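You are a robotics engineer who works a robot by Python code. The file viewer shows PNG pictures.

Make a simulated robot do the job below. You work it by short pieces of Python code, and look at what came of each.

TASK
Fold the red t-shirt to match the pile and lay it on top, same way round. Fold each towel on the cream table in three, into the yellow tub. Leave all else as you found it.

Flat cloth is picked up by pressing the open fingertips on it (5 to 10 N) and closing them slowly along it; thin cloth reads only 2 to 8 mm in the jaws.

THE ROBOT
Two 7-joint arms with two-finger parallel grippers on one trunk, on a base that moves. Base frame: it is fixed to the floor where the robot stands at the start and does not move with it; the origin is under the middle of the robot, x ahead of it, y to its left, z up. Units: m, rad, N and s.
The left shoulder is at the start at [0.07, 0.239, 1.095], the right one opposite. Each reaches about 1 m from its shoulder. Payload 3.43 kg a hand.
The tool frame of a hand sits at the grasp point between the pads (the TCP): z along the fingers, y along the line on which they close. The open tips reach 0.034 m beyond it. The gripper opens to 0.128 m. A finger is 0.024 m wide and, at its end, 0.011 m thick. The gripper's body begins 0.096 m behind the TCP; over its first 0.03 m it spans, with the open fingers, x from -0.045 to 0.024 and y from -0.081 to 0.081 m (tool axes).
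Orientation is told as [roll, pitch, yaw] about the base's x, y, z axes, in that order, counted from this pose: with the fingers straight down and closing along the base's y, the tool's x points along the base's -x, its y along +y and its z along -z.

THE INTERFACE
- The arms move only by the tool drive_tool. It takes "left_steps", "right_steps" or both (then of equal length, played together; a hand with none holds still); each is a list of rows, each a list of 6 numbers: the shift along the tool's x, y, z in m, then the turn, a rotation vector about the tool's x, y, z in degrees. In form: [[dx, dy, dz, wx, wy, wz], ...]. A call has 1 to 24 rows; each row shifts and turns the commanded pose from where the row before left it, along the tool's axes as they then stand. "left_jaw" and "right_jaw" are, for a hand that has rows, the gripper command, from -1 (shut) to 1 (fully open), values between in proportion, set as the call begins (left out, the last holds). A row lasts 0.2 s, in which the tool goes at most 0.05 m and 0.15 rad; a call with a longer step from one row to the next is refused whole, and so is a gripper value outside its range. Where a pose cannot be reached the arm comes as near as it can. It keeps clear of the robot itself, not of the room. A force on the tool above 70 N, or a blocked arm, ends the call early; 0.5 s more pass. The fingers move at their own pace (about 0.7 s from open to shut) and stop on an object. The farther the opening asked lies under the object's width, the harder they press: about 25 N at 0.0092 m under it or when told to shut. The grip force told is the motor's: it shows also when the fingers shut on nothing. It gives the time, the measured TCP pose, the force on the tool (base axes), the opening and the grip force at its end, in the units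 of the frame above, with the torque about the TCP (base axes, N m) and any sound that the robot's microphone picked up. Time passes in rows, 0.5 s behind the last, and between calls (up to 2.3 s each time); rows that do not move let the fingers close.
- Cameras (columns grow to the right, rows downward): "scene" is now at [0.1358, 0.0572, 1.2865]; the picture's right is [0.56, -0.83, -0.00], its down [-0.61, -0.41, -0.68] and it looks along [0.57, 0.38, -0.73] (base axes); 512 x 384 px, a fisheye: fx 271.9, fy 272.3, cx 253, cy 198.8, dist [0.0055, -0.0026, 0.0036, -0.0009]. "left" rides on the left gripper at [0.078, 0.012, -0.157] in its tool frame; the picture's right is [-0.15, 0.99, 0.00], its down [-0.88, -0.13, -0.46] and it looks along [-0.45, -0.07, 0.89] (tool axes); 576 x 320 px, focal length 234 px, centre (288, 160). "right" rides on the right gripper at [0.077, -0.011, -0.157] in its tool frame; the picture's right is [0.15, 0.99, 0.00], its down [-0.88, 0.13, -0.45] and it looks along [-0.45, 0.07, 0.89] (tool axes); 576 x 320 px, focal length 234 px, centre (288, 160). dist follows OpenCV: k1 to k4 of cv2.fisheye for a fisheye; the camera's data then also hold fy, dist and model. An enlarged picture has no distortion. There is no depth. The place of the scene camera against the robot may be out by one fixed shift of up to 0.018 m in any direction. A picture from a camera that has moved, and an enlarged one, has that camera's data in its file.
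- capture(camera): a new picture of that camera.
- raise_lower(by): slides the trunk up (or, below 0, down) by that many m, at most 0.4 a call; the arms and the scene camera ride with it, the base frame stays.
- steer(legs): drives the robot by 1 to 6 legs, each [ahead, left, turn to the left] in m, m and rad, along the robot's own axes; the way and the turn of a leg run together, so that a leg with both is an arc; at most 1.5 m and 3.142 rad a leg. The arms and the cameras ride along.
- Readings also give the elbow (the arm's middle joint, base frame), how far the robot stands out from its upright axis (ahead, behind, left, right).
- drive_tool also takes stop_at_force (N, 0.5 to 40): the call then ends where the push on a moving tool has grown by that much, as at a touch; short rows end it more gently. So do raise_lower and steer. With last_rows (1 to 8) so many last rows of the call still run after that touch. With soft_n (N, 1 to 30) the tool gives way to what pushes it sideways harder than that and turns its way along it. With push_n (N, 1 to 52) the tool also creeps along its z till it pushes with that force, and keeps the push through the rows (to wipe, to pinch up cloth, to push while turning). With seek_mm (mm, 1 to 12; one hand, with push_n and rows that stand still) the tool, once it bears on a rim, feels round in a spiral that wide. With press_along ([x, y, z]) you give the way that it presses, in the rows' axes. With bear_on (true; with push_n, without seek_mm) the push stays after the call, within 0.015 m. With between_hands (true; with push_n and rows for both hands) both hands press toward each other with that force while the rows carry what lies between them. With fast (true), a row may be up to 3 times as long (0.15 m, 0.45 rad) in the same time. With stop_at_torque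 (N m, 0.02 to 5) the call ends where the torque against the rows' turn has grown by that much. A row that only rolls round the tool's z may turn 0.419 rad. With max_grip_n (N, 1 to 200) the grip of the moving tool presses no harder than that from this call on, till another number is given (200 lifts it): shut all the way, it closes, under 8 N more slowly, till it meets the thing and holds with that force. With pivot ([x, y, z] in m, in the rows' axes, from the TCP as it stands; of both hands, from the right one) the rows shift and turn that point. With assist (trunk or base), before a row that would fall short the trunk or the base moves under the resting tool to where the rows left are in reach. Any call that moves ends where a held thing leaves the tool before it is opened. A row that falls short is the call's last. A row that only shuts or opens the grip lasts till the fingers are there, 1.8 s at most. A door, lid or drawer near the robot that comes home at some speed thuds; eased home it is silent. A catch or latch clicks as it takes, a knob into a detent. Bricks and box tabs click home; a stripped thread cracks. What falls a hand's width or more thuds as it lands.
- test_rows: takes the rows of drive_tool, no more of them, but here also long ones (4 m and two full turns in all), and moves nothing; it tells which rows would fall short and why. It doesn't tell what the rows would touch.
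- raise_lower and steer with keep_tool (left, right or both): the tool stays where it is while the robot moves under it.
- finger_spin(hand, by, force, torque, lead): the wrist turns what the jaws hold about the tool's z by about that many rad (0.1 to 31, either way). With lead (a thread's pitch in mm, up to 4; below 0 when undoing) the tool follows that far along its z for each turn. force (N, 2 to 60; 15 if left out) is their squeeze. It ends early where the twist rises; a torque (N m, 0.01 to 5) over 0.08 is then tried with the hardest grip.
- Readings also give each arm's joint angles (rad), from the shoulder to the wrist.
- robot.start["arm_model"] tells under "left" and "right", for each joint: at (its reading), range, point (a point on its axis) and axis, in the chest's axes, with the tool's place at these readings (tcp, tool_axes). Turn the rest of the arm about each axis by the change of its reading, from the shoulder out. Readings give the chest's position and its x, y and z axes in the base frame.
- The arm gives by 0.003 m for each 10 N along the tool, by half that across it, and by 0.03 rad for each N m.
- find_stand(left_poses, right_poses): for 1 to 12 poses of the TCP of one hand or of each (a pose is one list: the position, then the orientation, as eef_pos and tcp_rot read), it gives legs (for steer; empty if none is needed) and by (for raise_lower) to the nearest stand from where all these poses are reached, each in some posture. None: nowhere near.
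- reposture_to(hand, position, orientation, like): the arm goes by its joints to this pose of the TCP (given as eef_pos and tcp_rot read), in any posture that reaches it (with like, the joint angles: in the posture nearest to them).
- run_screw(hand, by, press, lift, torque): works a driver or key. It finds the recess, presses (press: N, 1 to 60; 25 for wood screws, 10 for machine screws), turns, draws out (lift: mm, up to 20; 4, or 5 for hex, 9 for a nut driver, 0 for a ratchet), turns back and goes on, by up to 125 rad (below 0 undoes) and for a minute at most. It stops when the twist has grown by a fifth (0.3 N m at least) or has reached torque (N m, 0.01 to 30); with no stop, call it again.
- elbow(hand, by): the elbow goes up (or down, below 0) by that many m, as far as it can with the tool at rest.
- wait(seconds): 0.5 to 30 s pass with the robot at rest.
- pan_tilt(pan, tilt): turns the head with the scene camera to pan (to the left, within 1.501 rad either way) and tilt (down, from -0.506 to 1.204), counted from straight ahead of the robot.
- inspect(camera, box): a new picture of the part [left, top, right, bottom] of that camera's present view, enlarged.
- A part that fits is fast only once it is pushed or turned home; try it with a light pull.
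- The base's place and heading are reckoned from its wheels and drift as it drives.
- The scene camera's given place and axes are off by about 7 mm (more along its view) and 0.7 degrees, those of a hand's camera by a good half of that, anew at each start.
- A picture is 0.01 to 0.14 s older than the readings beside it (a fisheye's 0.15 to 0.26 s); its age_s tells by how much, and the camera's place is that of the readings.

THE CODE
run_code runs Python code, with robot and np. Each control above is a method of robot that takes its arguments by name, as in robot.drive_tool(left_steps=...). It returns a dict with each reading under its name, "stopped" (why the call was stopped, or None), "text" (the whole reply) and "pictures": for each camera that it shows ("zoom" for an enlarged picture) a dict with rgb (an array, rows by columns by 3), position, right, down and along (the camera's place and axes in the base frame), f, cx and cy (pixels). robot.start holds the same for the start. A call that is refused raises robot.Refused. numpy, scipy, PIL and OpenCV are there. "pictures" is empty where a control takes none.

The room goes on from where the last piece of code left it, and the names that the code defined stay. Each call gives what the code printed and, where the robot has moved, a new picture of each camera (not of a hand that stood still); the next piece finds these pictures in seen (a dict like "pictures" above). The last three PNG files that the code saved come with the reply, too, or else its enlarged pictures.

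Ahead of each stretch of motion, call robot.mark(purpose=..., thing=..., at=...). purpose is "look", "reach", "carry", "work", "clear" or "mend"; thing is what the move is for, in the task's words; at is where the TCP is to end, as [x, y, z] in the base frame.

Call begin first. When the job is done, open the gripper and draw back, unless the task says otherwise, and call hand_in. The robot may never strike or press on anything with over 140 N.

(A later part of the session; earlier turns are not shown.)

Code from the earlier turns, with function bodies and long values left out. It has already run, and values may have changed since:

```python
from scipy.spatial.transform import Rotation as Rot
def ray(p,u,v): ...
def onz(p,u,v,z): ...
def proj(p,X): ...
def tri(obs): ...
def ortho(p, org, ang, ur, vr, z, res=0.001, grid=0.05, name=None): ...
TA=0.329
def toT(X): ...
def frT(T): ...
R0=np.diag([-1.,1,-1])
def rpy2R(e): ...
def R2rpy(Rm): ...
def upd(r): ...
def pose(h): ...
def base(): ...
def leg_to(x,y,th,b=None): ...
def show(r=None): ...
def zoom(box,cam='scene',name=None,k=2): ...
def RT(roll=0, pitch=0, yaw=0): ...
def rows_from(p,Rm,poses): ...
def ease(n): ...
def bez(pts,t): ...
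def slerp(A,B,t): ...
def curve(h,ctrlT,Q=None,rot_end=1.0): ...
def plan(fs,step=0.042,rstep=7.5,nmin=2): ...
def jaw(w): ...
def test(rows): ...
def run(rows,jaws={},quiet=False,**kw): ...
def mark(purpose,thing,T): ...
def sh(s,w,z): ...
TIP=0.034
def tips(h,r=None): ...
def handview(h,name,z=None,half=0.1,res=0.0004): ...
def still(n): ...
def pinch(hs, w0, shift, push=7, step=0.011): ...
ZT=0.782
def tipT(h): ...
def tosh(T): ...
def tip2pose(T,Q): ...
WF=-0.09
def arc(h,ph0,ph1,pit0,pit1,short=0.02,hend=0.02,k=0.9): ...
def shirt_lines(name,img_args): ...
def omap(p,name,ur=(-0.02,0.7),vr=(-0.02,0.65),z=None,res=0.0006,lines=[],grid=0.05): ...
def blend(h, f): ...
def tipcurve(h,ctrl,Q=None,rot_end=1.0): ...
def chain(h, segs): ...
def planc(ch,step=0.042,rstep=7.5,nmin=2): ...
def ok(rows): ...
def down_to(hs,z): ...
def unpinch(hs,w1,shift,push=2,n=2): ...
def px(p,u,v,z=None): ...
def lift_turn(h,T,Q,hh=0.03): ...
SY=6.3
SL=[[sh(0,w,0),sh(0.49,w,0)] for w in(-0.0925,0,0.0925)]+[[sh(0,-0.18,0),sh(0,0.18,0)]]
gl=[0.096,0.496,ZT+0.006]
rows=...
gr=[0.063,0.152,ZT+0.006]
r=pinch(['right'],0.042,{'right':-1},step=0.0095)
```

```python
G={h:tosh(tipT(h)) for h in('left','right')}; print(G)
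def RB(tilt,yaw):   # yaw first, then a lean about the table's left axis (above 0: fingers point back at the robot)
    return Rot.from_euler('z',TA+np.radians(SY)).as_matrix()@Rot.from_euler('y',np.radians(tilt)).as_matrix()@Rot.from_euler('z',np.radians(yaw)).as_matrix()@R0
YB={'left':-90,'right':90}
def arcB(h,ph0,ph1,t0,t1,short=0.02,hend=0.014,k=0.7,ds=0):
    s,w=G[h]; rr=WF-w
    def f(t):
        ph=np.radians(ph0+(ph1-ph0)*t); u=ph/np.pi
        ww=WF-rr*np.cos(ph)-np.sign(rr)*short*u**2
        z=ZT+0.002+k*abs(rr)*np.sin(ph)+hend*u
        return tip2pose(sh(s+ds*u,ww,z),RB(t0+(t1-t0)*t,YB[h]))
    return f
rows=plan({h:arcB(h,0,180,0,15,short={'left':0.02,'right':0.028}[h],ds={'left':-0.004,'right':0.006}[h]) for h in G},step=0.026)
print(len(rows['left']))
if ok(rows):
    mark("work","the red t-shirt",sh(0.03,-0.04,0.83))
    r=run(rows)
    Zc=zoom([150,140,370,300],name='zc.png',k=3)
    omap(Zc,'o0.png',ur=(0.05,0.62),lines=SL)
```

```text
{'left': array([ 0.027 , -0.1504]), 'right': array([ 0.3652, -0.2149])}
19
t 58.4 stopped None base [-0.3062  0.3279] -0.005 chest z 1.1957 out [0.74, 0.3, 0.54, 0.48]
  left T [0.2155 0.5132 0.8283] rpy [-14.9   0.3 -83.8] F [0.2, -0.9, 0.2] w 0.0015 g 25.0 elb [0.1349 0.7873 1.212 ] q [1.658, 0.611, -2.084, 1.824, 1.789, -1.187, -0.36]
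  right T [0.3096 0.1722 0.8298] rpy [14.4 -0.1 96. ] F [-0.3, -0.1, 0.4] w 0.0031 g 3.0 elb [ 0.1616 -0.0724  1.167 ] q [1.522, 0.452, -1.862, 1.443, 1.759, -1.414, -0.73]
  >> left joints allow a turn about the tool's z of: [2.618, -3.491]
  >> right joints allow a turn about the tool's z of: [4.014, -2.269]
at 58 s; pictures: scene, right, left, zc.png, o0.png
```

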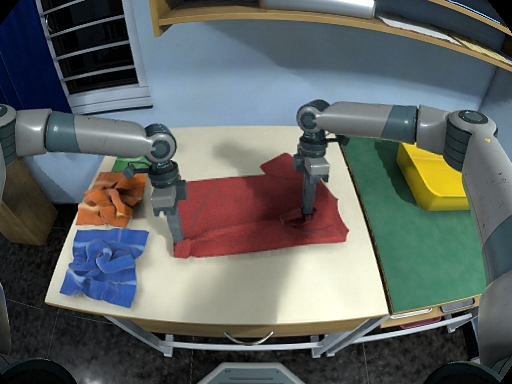

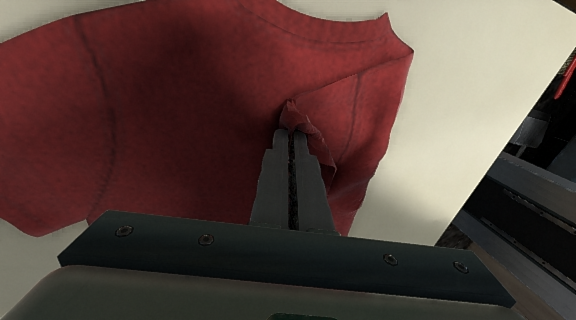

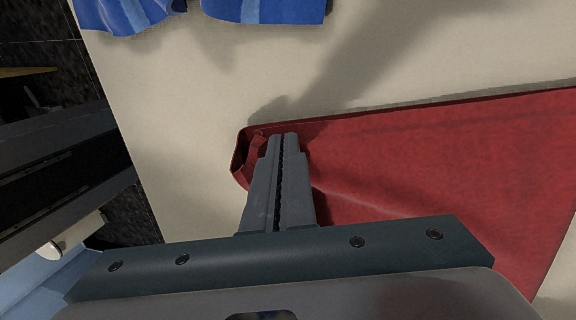

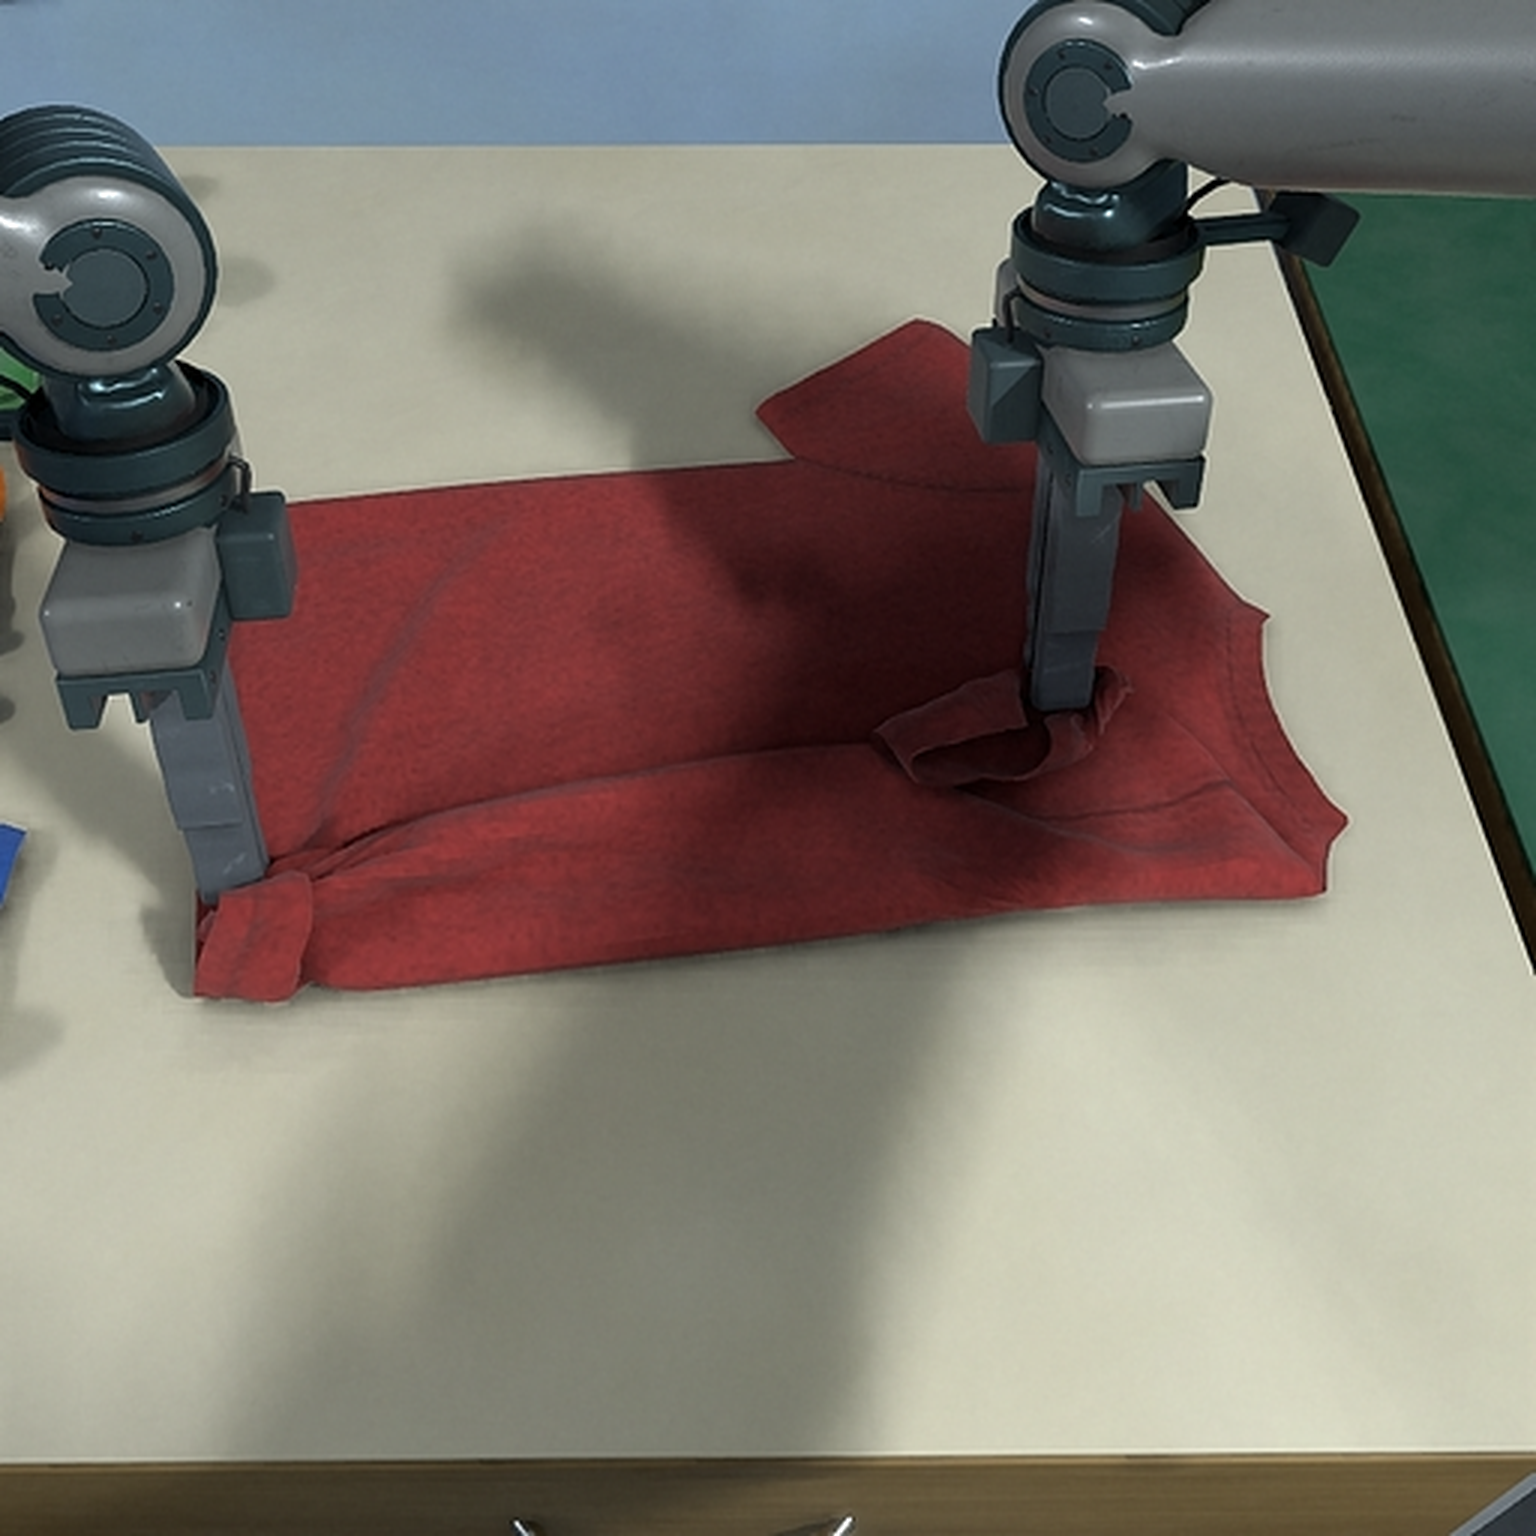

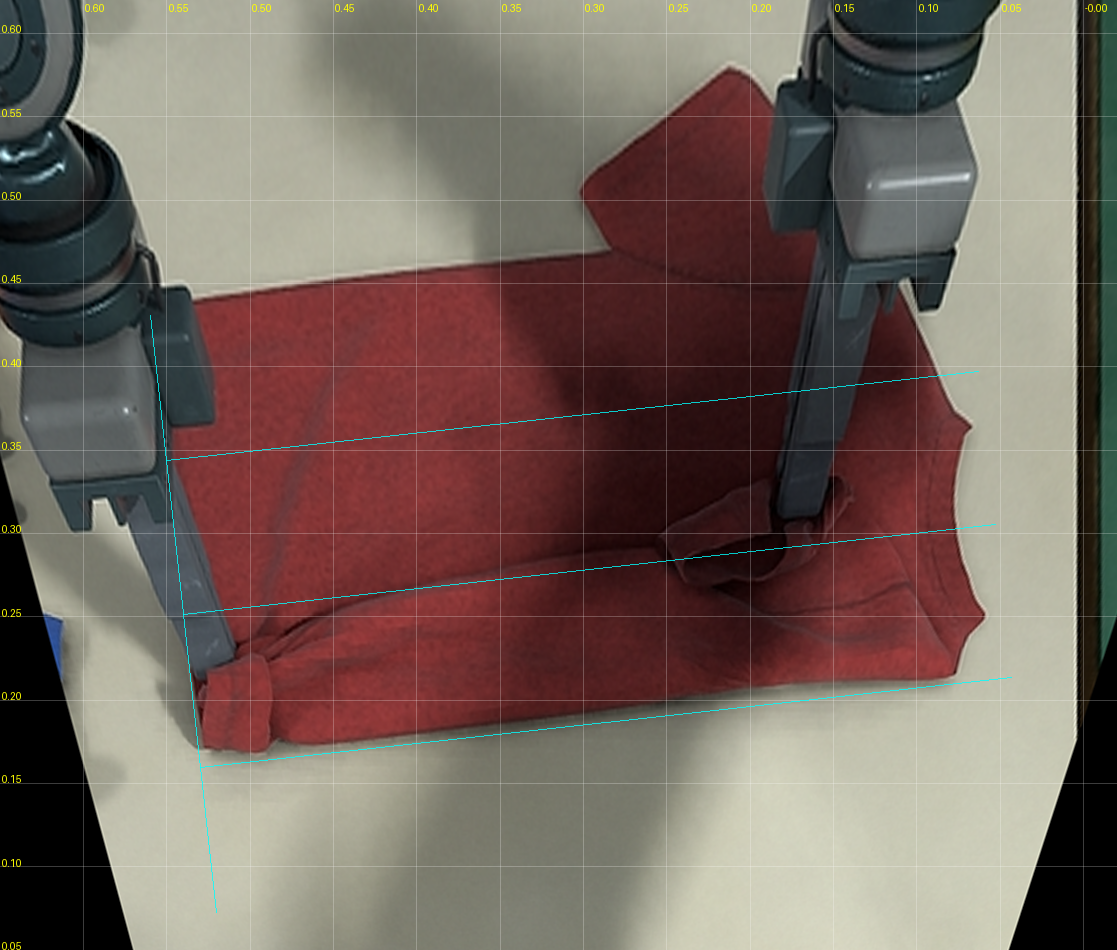

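```python
C={h:tosh(tipT(h)) for h in G}; print(C,[tipT(h)[2]-ZT for h in G])
def brush(h,dirn,dist,hh,t1):
    s,w=C[h]
    return chain(h,[([sh(s,w+dirn*0.018,ZT+hh+0.002)],RB(t1[0],YB[h])),([sh(s,w+dirn*dist,ZT+hh)],RB(t1[1],YB[h])),([sh(s,w+dirn*(dist+0.02),ZT+hh+0.005),sh(s,w+dirn*(dist+0.03),ZT+0.07)],RB(t1[1],YB[h]))])
rows=planc({'left':brush('left',1,0.06,0.012,(5,-3)),'right':brush('right',1,0.07,0.012,(5,-3))},step=[0.008,0.014,0.035])
print(len(rows['left']))
if ok(rows):
    mark("clear","the red t-shirt",sh(C['left'][0],C['left'][1]+0.09,ZT+0.1))
    r=run(rows,{'left':0.028,'right':0.028})
    Zc=zoom([150,140,370,300],name='zc.png',k=3)
    omap(Zc,'o0.png',ur=(0.05,0.62),lines=SL)
```

```text
{'left': array([ 0.0225, -0.0475]), 'right': array([0.3719, 0.009 ])} [np.float64(0.013443151458311653), np.float64(0.014865471735726832)]
10
t 61.0 stopped None base [-0.3062  0.3279] -0.005 chest z 1.1943 out [0.77, 0.3, 0.55, 0.47]
  left T [0.2938 0.5234 0.8862] rpy [  3.   -0.5 -83.8] F [-0.2, -0.3, 0.3] w 0.0285 g 0.1 elb [0.1249 0.795  1.26  ] q [1.796, 0.628, -2.091, 1.855, 1.588, -1.127, -0.269]
  right T [0.3995 0.1824 0.8852] rpy [-2.5  0.2 96.4] F [-0.1, 0.1, -0.1] w 0.0279 g 0.1 elb [ 0.1654 -0.0642  1.202 ] q [1.613, 0.433, -1.841, 1.396, 1.614, -1.299, -0.728]
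  >> left joints allow a turn about the tool's z of: [2.618, -3.316]
  >> right joints allow a turn about the tool's z of: [3.665, -2.269]
at 61 s; pictures: scene, right, left, zc.png, o0.png
```

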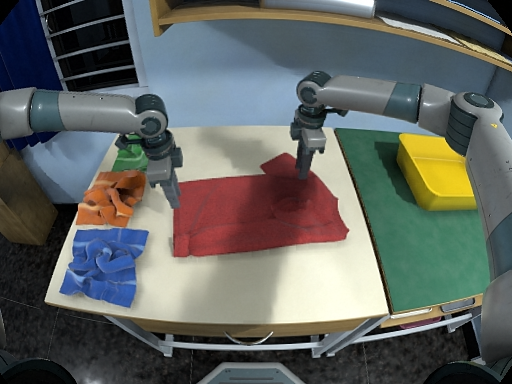

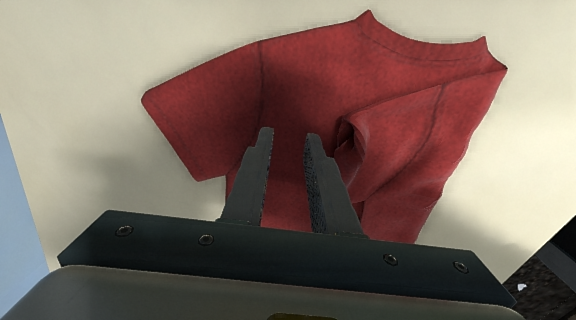

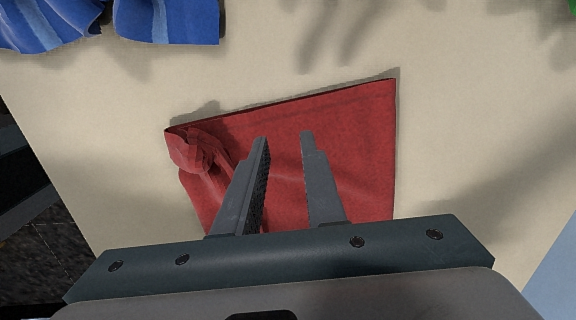

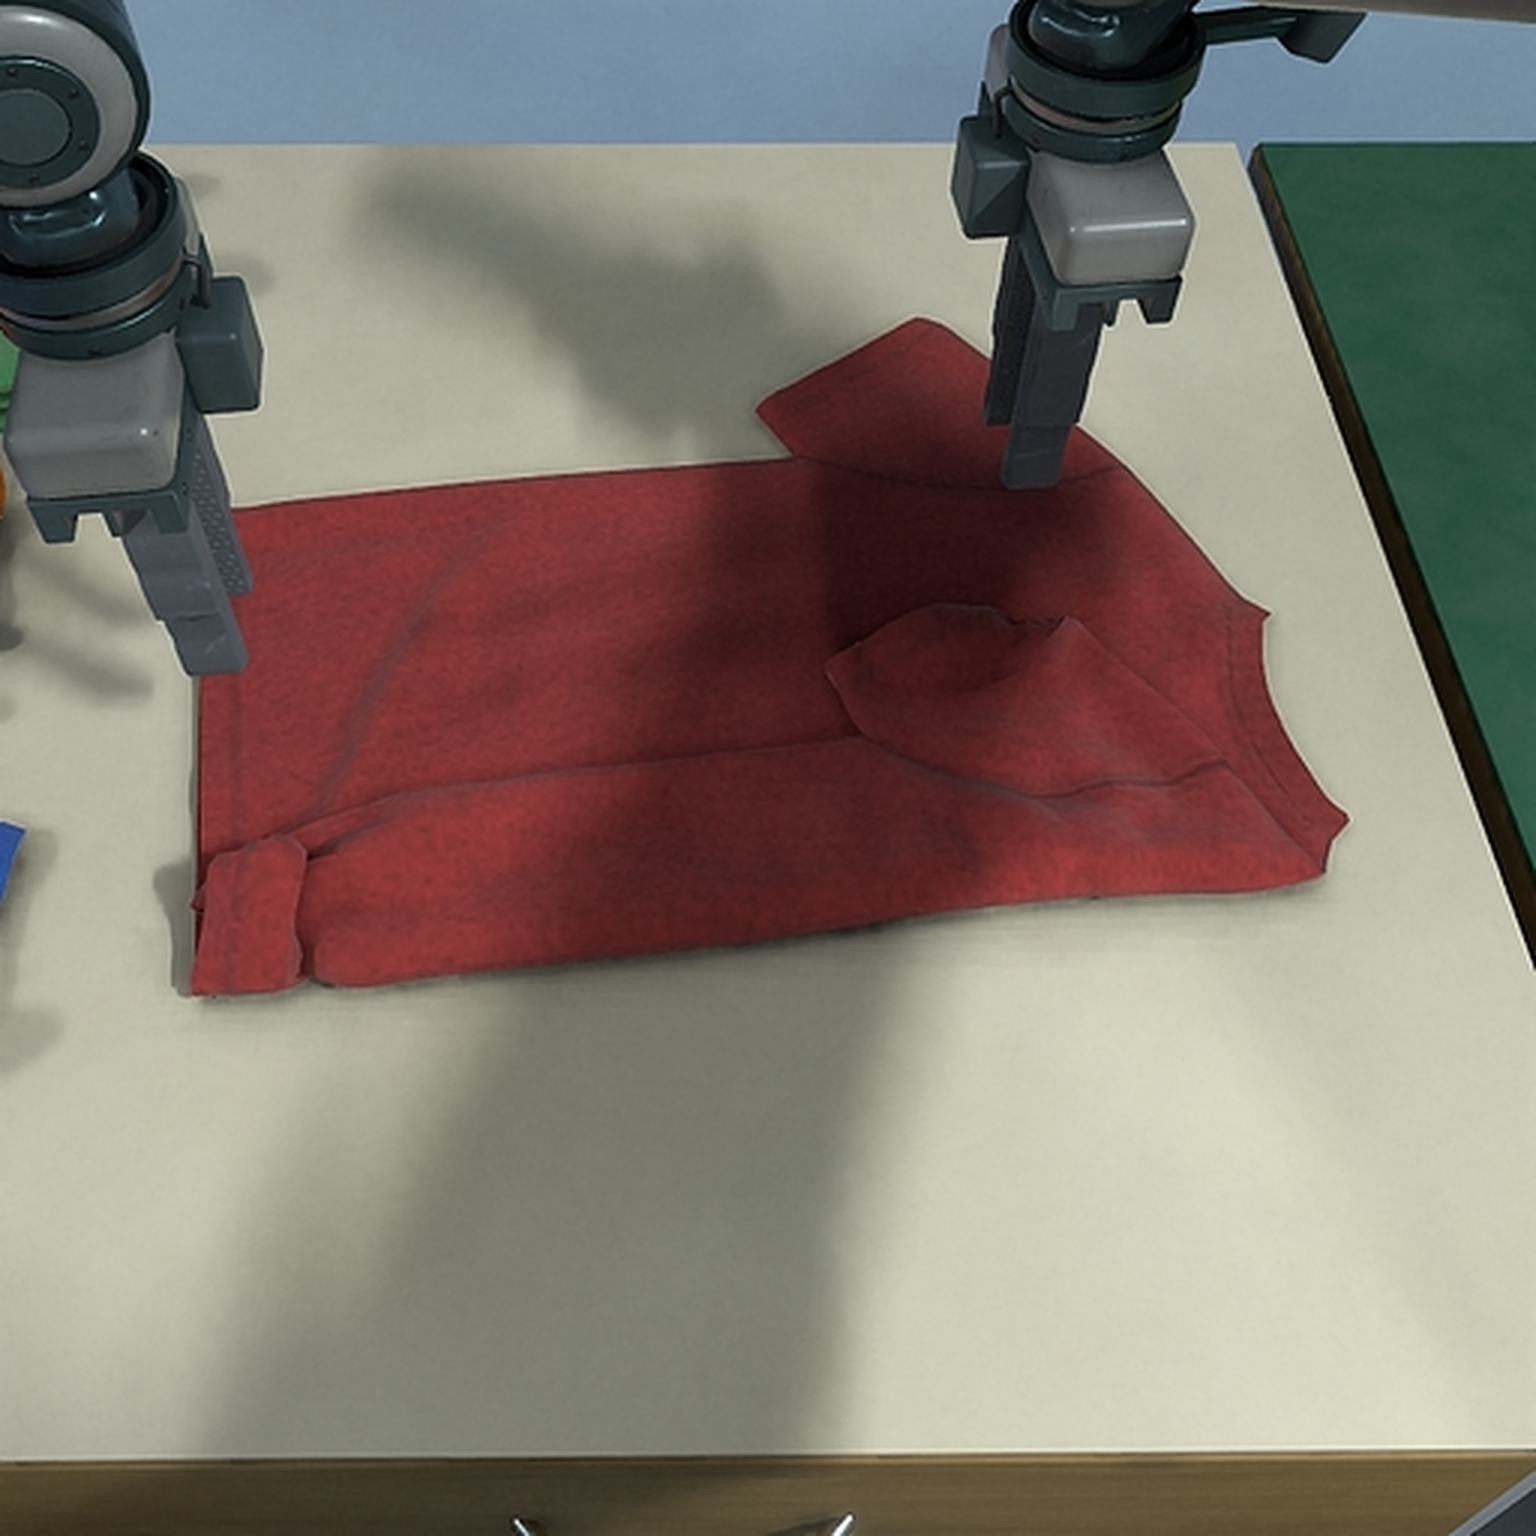

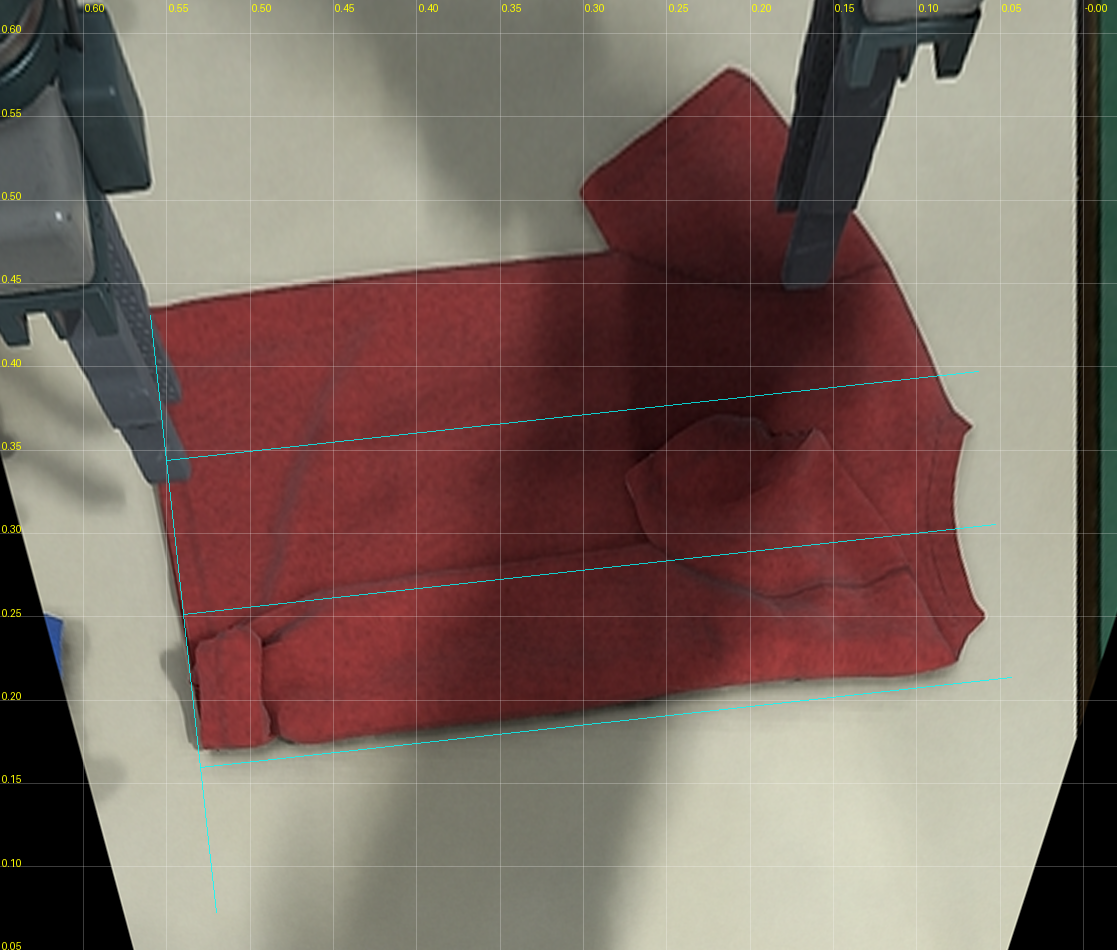

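```python
print('far sleeve tip',px(seen['right'],142,97),px(seen['right'],148,91),'hemF',px(seen['left'],395,78))
def stand(a,l,deg,**kw):
    g=frT([a,l]); r=upd(robot.steer(legs=[leg_to(g[0],g[1],TA+np.radians(deg))],**kw)); show(r); return r
mark("reach","the red t-shirt",[0.534,0.205,ZT+TIP])
r=stand(-0.308,0.355,14,keep_tool='both')
gl=[0.40,0.55,ZT+0.025]; gr=[0.533,0.205,ZT+0.025]
rows=plan({'left':tipcurve('left',[[0.40,0.55,ZT+0.07],gl],RB(0,-90)),'right':tipcurve('right',[[0.533,0.205,ZT+0.07],gr],RB(0,90))},step=0.035)
if ok(rows):
    r=run(rows,{'left':0.036,'right':0.042})
    handview('left','hl.png'); handview('right','hr.png');
    Zc=zoom([190,130,430,330]); omap(Zc,'o0.png',ur=(0.05,0.62),lines=SL)
```

```text
far sleeve tip [0.5657 0.2025 0.787 ] [0.559 0.194 0.787] hemF [0.4138 0.5613 0.787 ]
t 63.7 stopped None base [-0.3066  0.3579] 0.242 chest z 1.1948 out [0.71, 0.3, 0.39, 0.63]
  left T [0.2941 0.5219 0.8858] rpy [  2.9  -0.4 -83.8] F [0.2, 0.4, 0.1] w 0.0285 g 0.1 elb [0.0931 0.7794 1.245 ] q [1.721, 0.244, -1.988, 1.599, 1.665, -1.161, -0.389]
  right T [0.3989 0.1813 0.8847] rpy [-2.8  0.1 96.3] F [-0.3, 0.1, -0.1] w 0.0279 g 0.0 elb [ 0.1862 -0.0808  1.21  ] q [1.653, 0.859, -1.89, 1.656, 1.557, -1.281, -0.639]
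t 66.6 stopped None base [-0.3066  0.3579] 0.242 chest z 1.1954 out [0.85, 0.3, 0.34, 0.5]
  left T [0.3991 0.5512 0.8404] rpy [  0.1  -0.3 -83.8] F [-0.1, 0.0, 0.3] w 0.0357 g 0.1 elb [0.1174 0.7204 1.181 ] q [1.564, 0.099, -1.943, 1.019, 1.765, -1.243, -0.813]
  right T [0.5331 0.2059 0.8412] rpy [ 0.1 -0.1 96.3] F [0.0, 0.0, 0.5] w 0.0418 g 0.1 elb [0.2374 0.0507 1.162 ] q [1.503, 0.525, -1.813, 0.88, 1.703, -1.316, -1.093]
  >> left joints allow a turn about the tool's z of: [2.094, -4.014]
  >> right joints allow a turn about the tool's z of: [4.189, -1.745]
at 67 s; pictures: scene, right, left, hl.png, hr.png, o0.png
```

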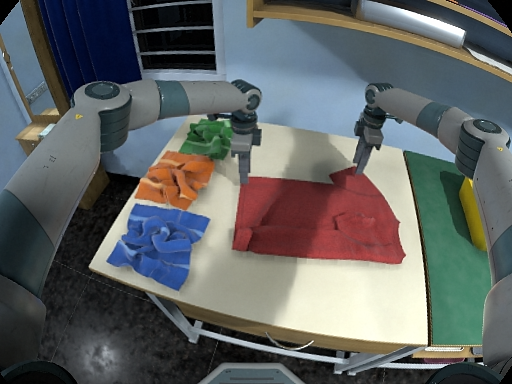

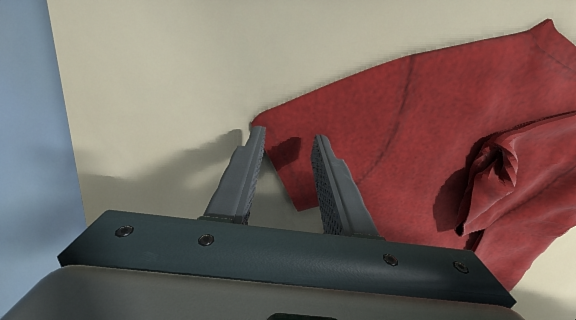

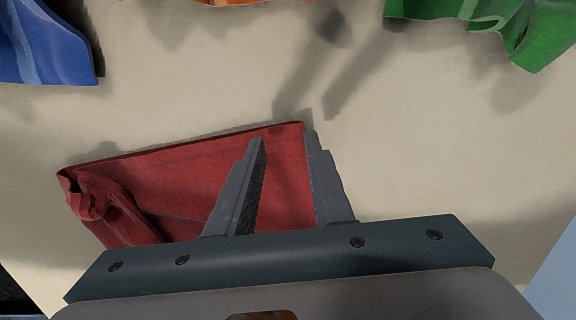

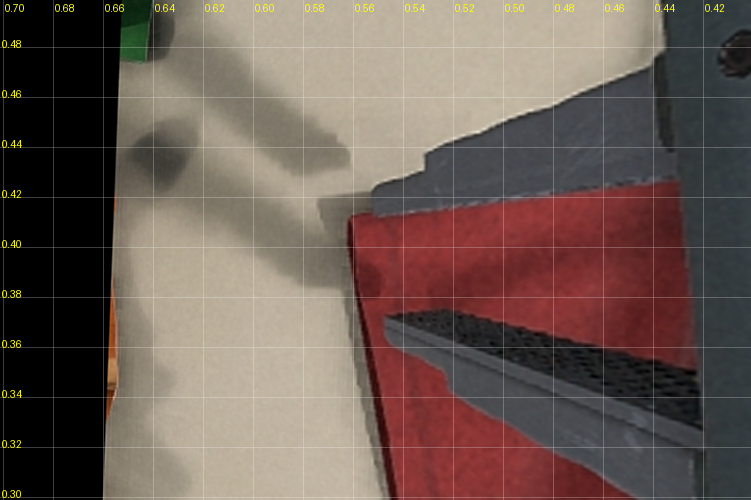

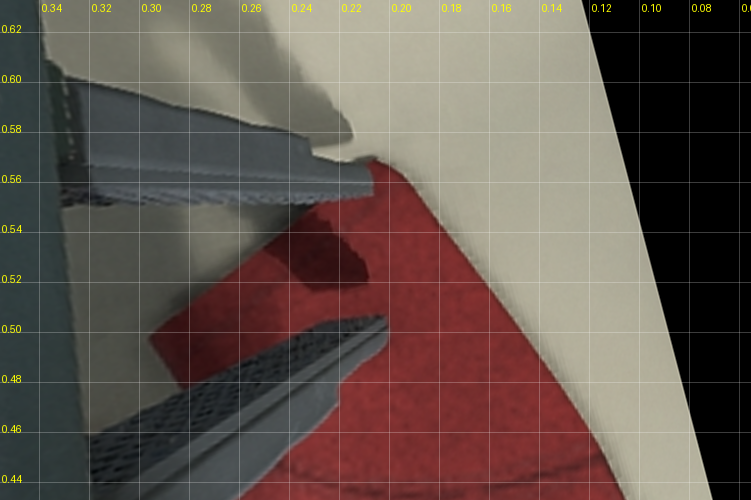

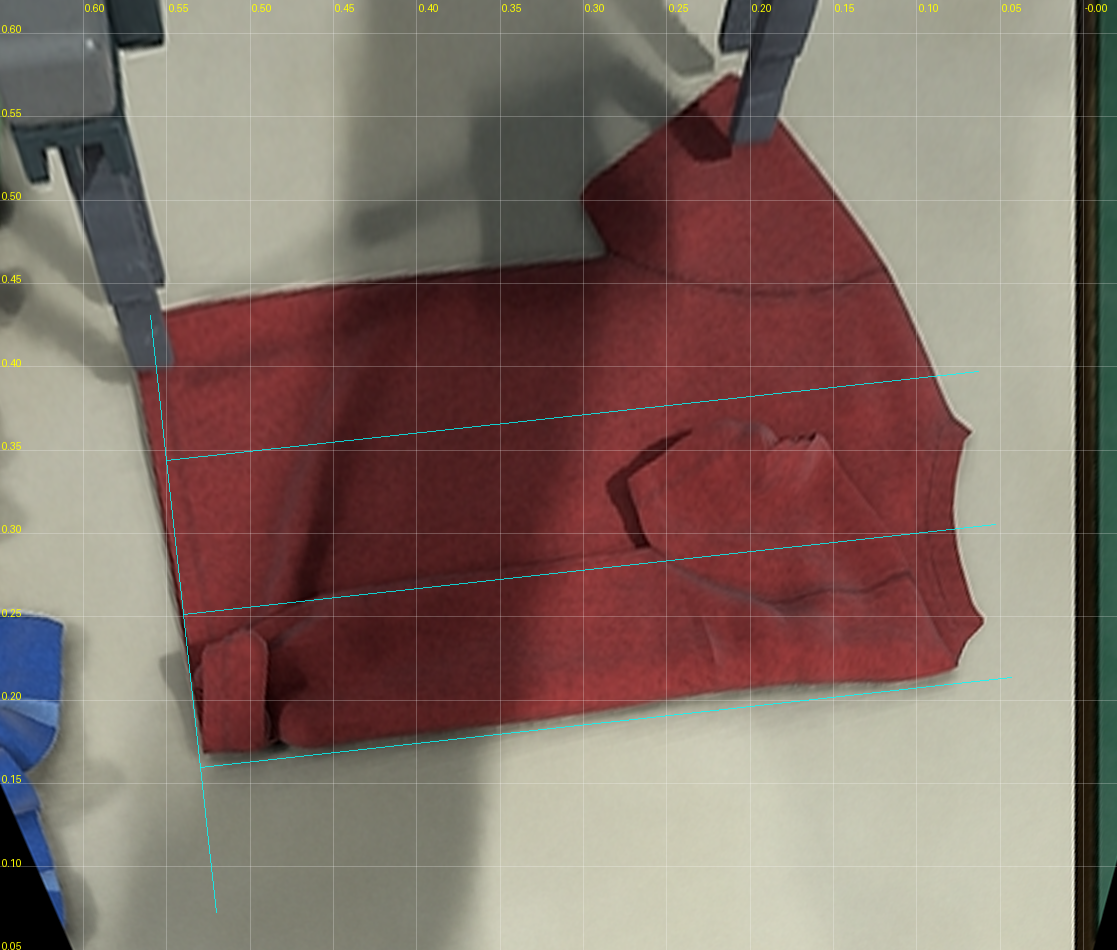

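```python
gl=[0.386,0.541,ZT+0.006]; gr=[0.527,0.203,ZT+0.006]
rows=plan({'left':tipcurve('left',[gl[:2]+[ZT+0.02],gl]),'right':tipcurve('right',[gr[:2]+[ZT+0.02],gr])},step=0.015)
if ok(rows):
    mark("reach","the red t-shirt",np.array(gl)+[0,0,TIP-0.005])
    r=run(rows,{'left':0.038,'right':0.042},quiet=True)
    r=run({'left':still(6),'right':still(6)},push_n=7)
    mark("work","the red t-shirt",np.array(gl)+[-0.015,0,TIP-0.005])
    def pinch2(w0,shift,push=7,n=4):
        w=dict(w0); hs=list(w0)
        for i in range(n):
            last=i==n-1
            wn={h:(0.008 if last else w0[h]-(w0[h]-0.013)*(i+1)/(n-1)) for h in hs}
            rows={h:[[0,shift[h]*(w[h]-wn[h])/2,0,0,0,0]]+still(2 if last else 1) for h in hs}
            r=run(rows,{h:(0 if last else wn[h]) for h in hs},quiet=True,push_n=push)
            print([(h,r[h+'_grip_width'],r[h+'_wrist_force'][2],r[h+'_eef_pos'][2]) for h in hs]); w=wn
            if r['stopped']: break
        show(r); return r
    r=pinch2({'left':0.038,'right':0.042},{'left':-1,'right':1})
```

```text
t 68.9 stopped None base [-0.3066  0.3579] 0.24 chest z 1.1956 out [0.84, 0.3, 0.34, 0.5]
  left T [0.3863 0.5408 0.8172] rpy [  0.   -0.2 -83.8] F [0.2, -0.1, 7.3] w 0.0369 g 0.1 elb [0.117  0.7195 1.167 ] q [1.531, 0.098, -1.948, 1.052, 1.731, -1.215, -0.77]
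  right T [0.5266 0.2025 0.8165] rpy [ 0.  -0.1 96.1] F [-1.1, -1.5, 7.8] w 0.0418 g 0.1 elb [0.2346 0.0485 1.147 ] q [1.463, 0.531, -1.806, 0.883, 1.684, -1.283, -1.089]
  >> left joints allow a turn about the tool's z of: [2.094, -3.84]
  >> right joints allow a turn about the tool's z of: [4.189, -1.745]
[('left', 0.0288, 6.5, 0.8172), ('right', 0.0319, 6.6, 0.8166)]
[('left', 0.0208, 6.1, 0.8173), ('right', 0.0217, 6.2, 0.8165)]
[('left', 0.0124, 7.0, 0.8172), ('right', 0.0118, 5.7, 0.8165)]
[('left', 0.0031, 6.6, 0.8172), ('right', 0.0028, 7.2, 0.8165)]
t 72.4 stopped None base [-0.3065  0.3578] 0.242 chest z 1.1955 out [0.82, 0.3, 0.35, 0.52]
  left T [0.3725 0.5389 0.8172] rpy [  0.3   0.  -83.5] F [2.9, 1.4, 6.6] w 0.0031 g 6.6 elb [0.1136 0.7312 1.172 ] q [1.543, 0.126, -1.953, 1.143, 1.703, -1.203, -0.702]
  right T [0.5121 0.2019 0.8165] rpy [-0.3  0.1 96.1] F [4.9, 1.4, 7.2] w 0.0028 g 3.0 elb [0.2309 0.0286 1.151 ] q [1.471, 0.578, -1.812, 1.0, 1.655, -1.271, -1.014]
  >> left joints allow a turn about the tool's z of: [2.269, -3.84]
  >> right joints allow a turn about the tool's z of: [4.014, -1.92]
at 72 s; pictures: scene, right, left
```

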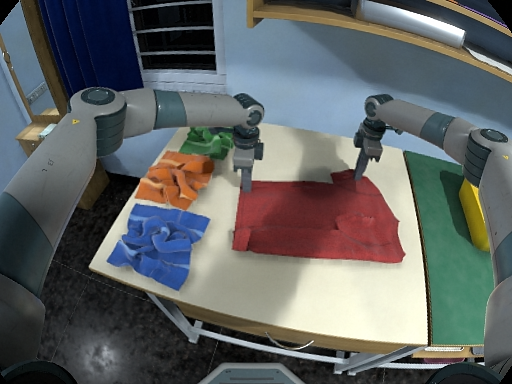

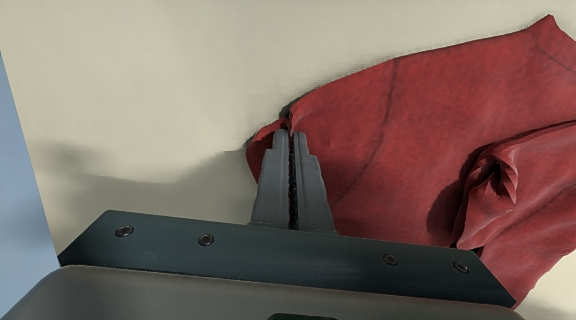

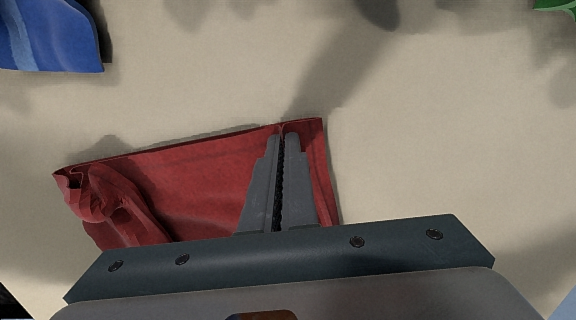

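```python
G={h:tosh(tipT(h)) for h in('left','right')}; print(G)
WF=0.095
def arcB2(h,w_end,hpk,hend,t0,t1,ds=0):
    s,w=G[h]
    def f(t):
        ph=np.pi*t
        ww=w+(w_end-w)*(1-np.cos(ph))/2
        z=ZT+0.002+hpk*np.sin(ph)+hend*t
        return tip2pose(sh(s+ds*t,ww,z),RB(t0+(t1-t0)*t,YB[h]))
    return f
rows=plan({'left':arcB2('left',0.055,0.032,0.016,0,-20,-0.002),'right':arcB2('right',-0.004,0.085,0.026,0,-20,0.006)},step=0.026)
print(len(rows['left']))
if ok(rows):
    mark("work","the red t-shirt",sh(0.01,0.05,0.83))
    r=run(rows)
    Zc=zoom([210,140,430,300],name='zc.png',k=3)
    omap(Zc,'o0.png',ur=(0.1,0.55),lines=SL)
    omap(robot.capture(camera='left')['pictures']['left'],'o1.png',ur=(0.1,0.5),vr=(0.35,0.65),res=0.0005,lines=SL)
```

```text
{'left': array([0.0144, 0.1203]), 'right': array([0.3647, 0.2221])}
19
t 76.8 stopped None base [-0.3066  0.3579] 0.242 chest z 1.2 out [0.66, 0.3, 0.4, 0.68]
  left T [0.2944 0.5323 0.829 ] rpy [ 19.6   0.2 -83.9] F [-0.1, 0.5, 0.5] w 0.0028 g 5.3 elb [0.0882 0.7959 1.212 ] q [1.635, 0.283, -2.072, 1.787, 1.133, -1.049, -0.016]
  right T [0.2744 0.1684 0.8391] rpy [-19.6  -0.3  96.4] F [0.0, 0.7, 1.1] w 0.0028 g 2.4 elb [ 0.1278 -0.1559  1.169 ] q [1.484, 1.077, -1.906, 2.25, 0.909, -1.222, -0.101]
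  >> left joints allow a turn about the tool's z of: [3.142, -4.363]
  >> right joints allow a turn about the tool's z of: [3.316, -3.142]
at 77 s; pictures: scene, right, left, zc.png, o0.png, o1.png
```

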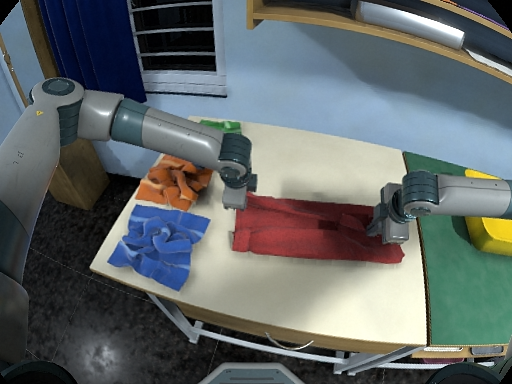

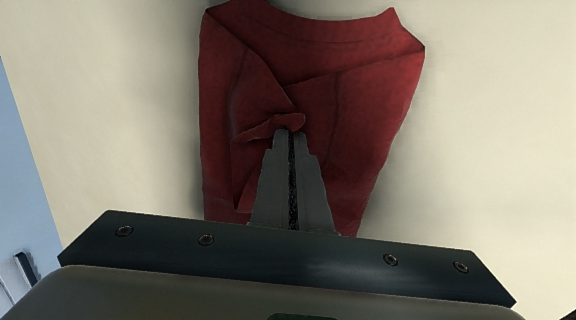

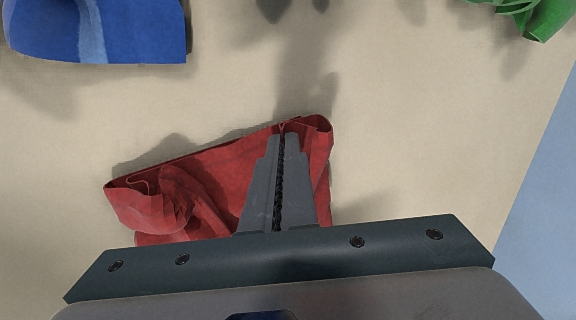

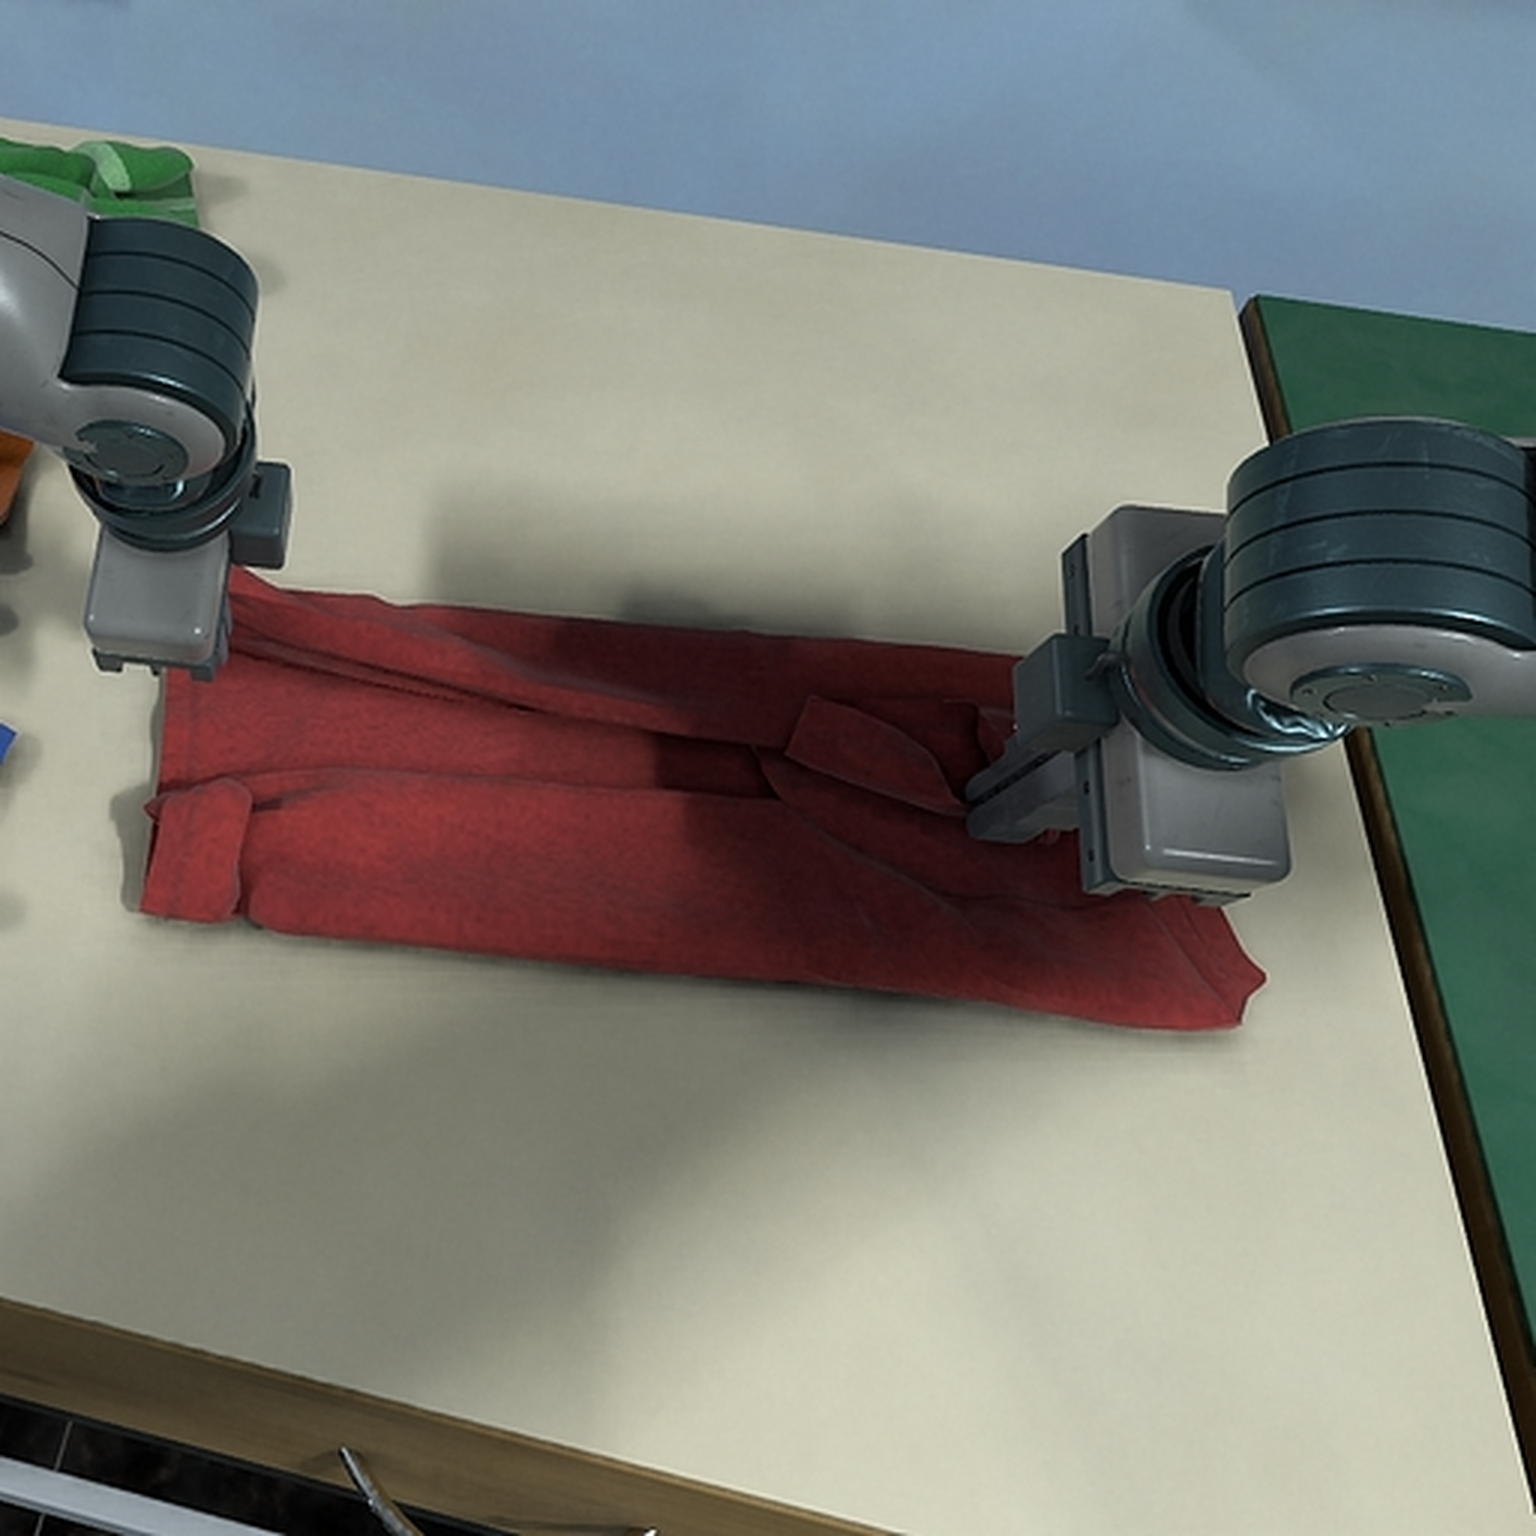

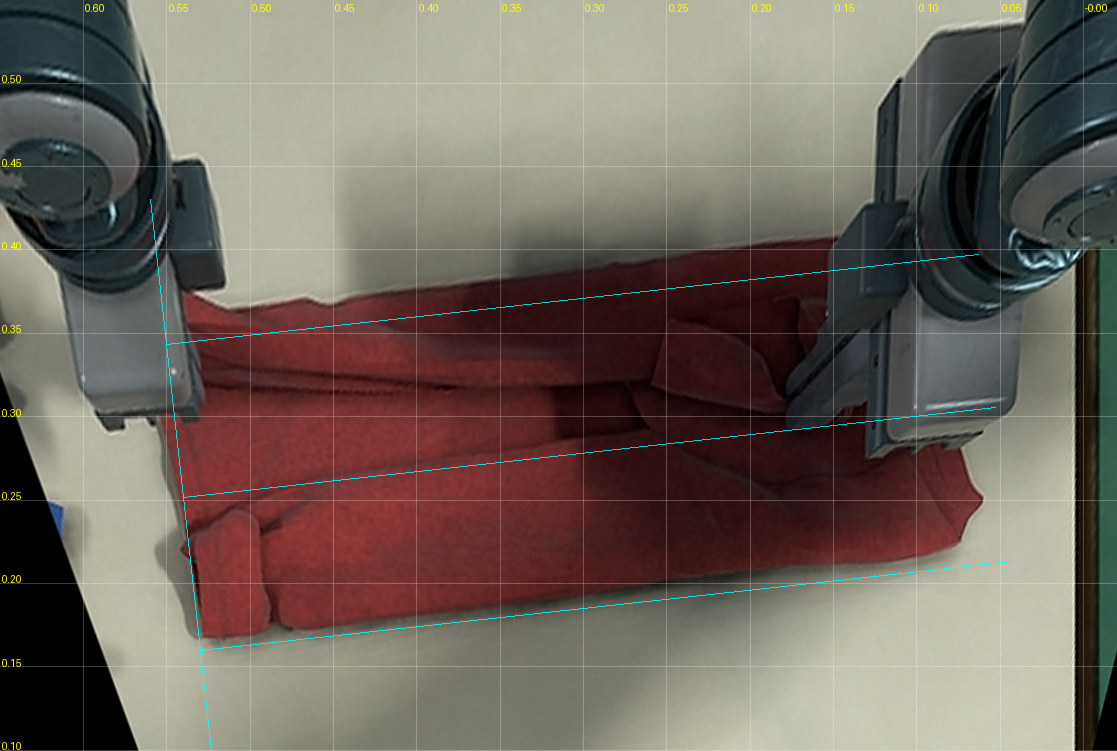

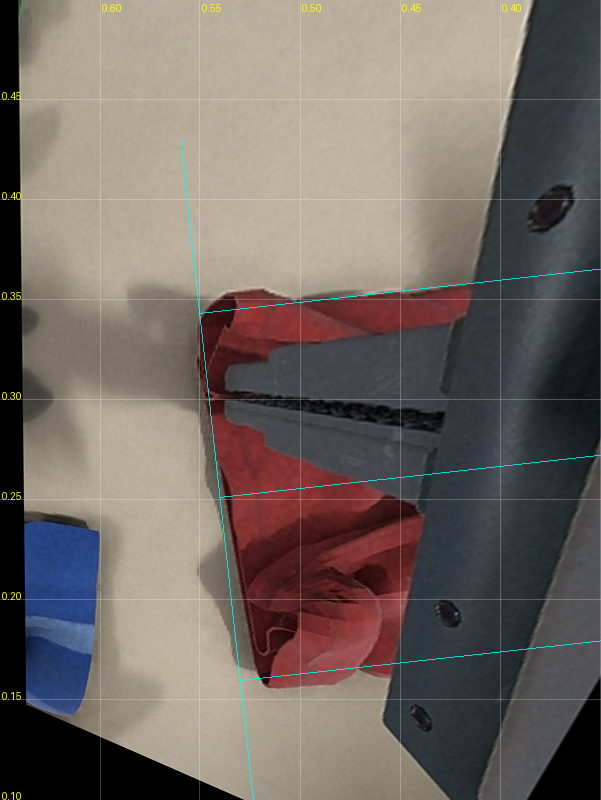

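```python
omap(robot.capture(camera='right')['pictures']['right'],'o1.png',ur=(0.15,0.5),vr=(0.0,0.35),res=0.0005,lines=SL,z=ZT+0.008)
zl=zoom([80,90,360,260],'left','zl.png')
```

```text
at 77 s; pictures: o1.png, zl.png
```

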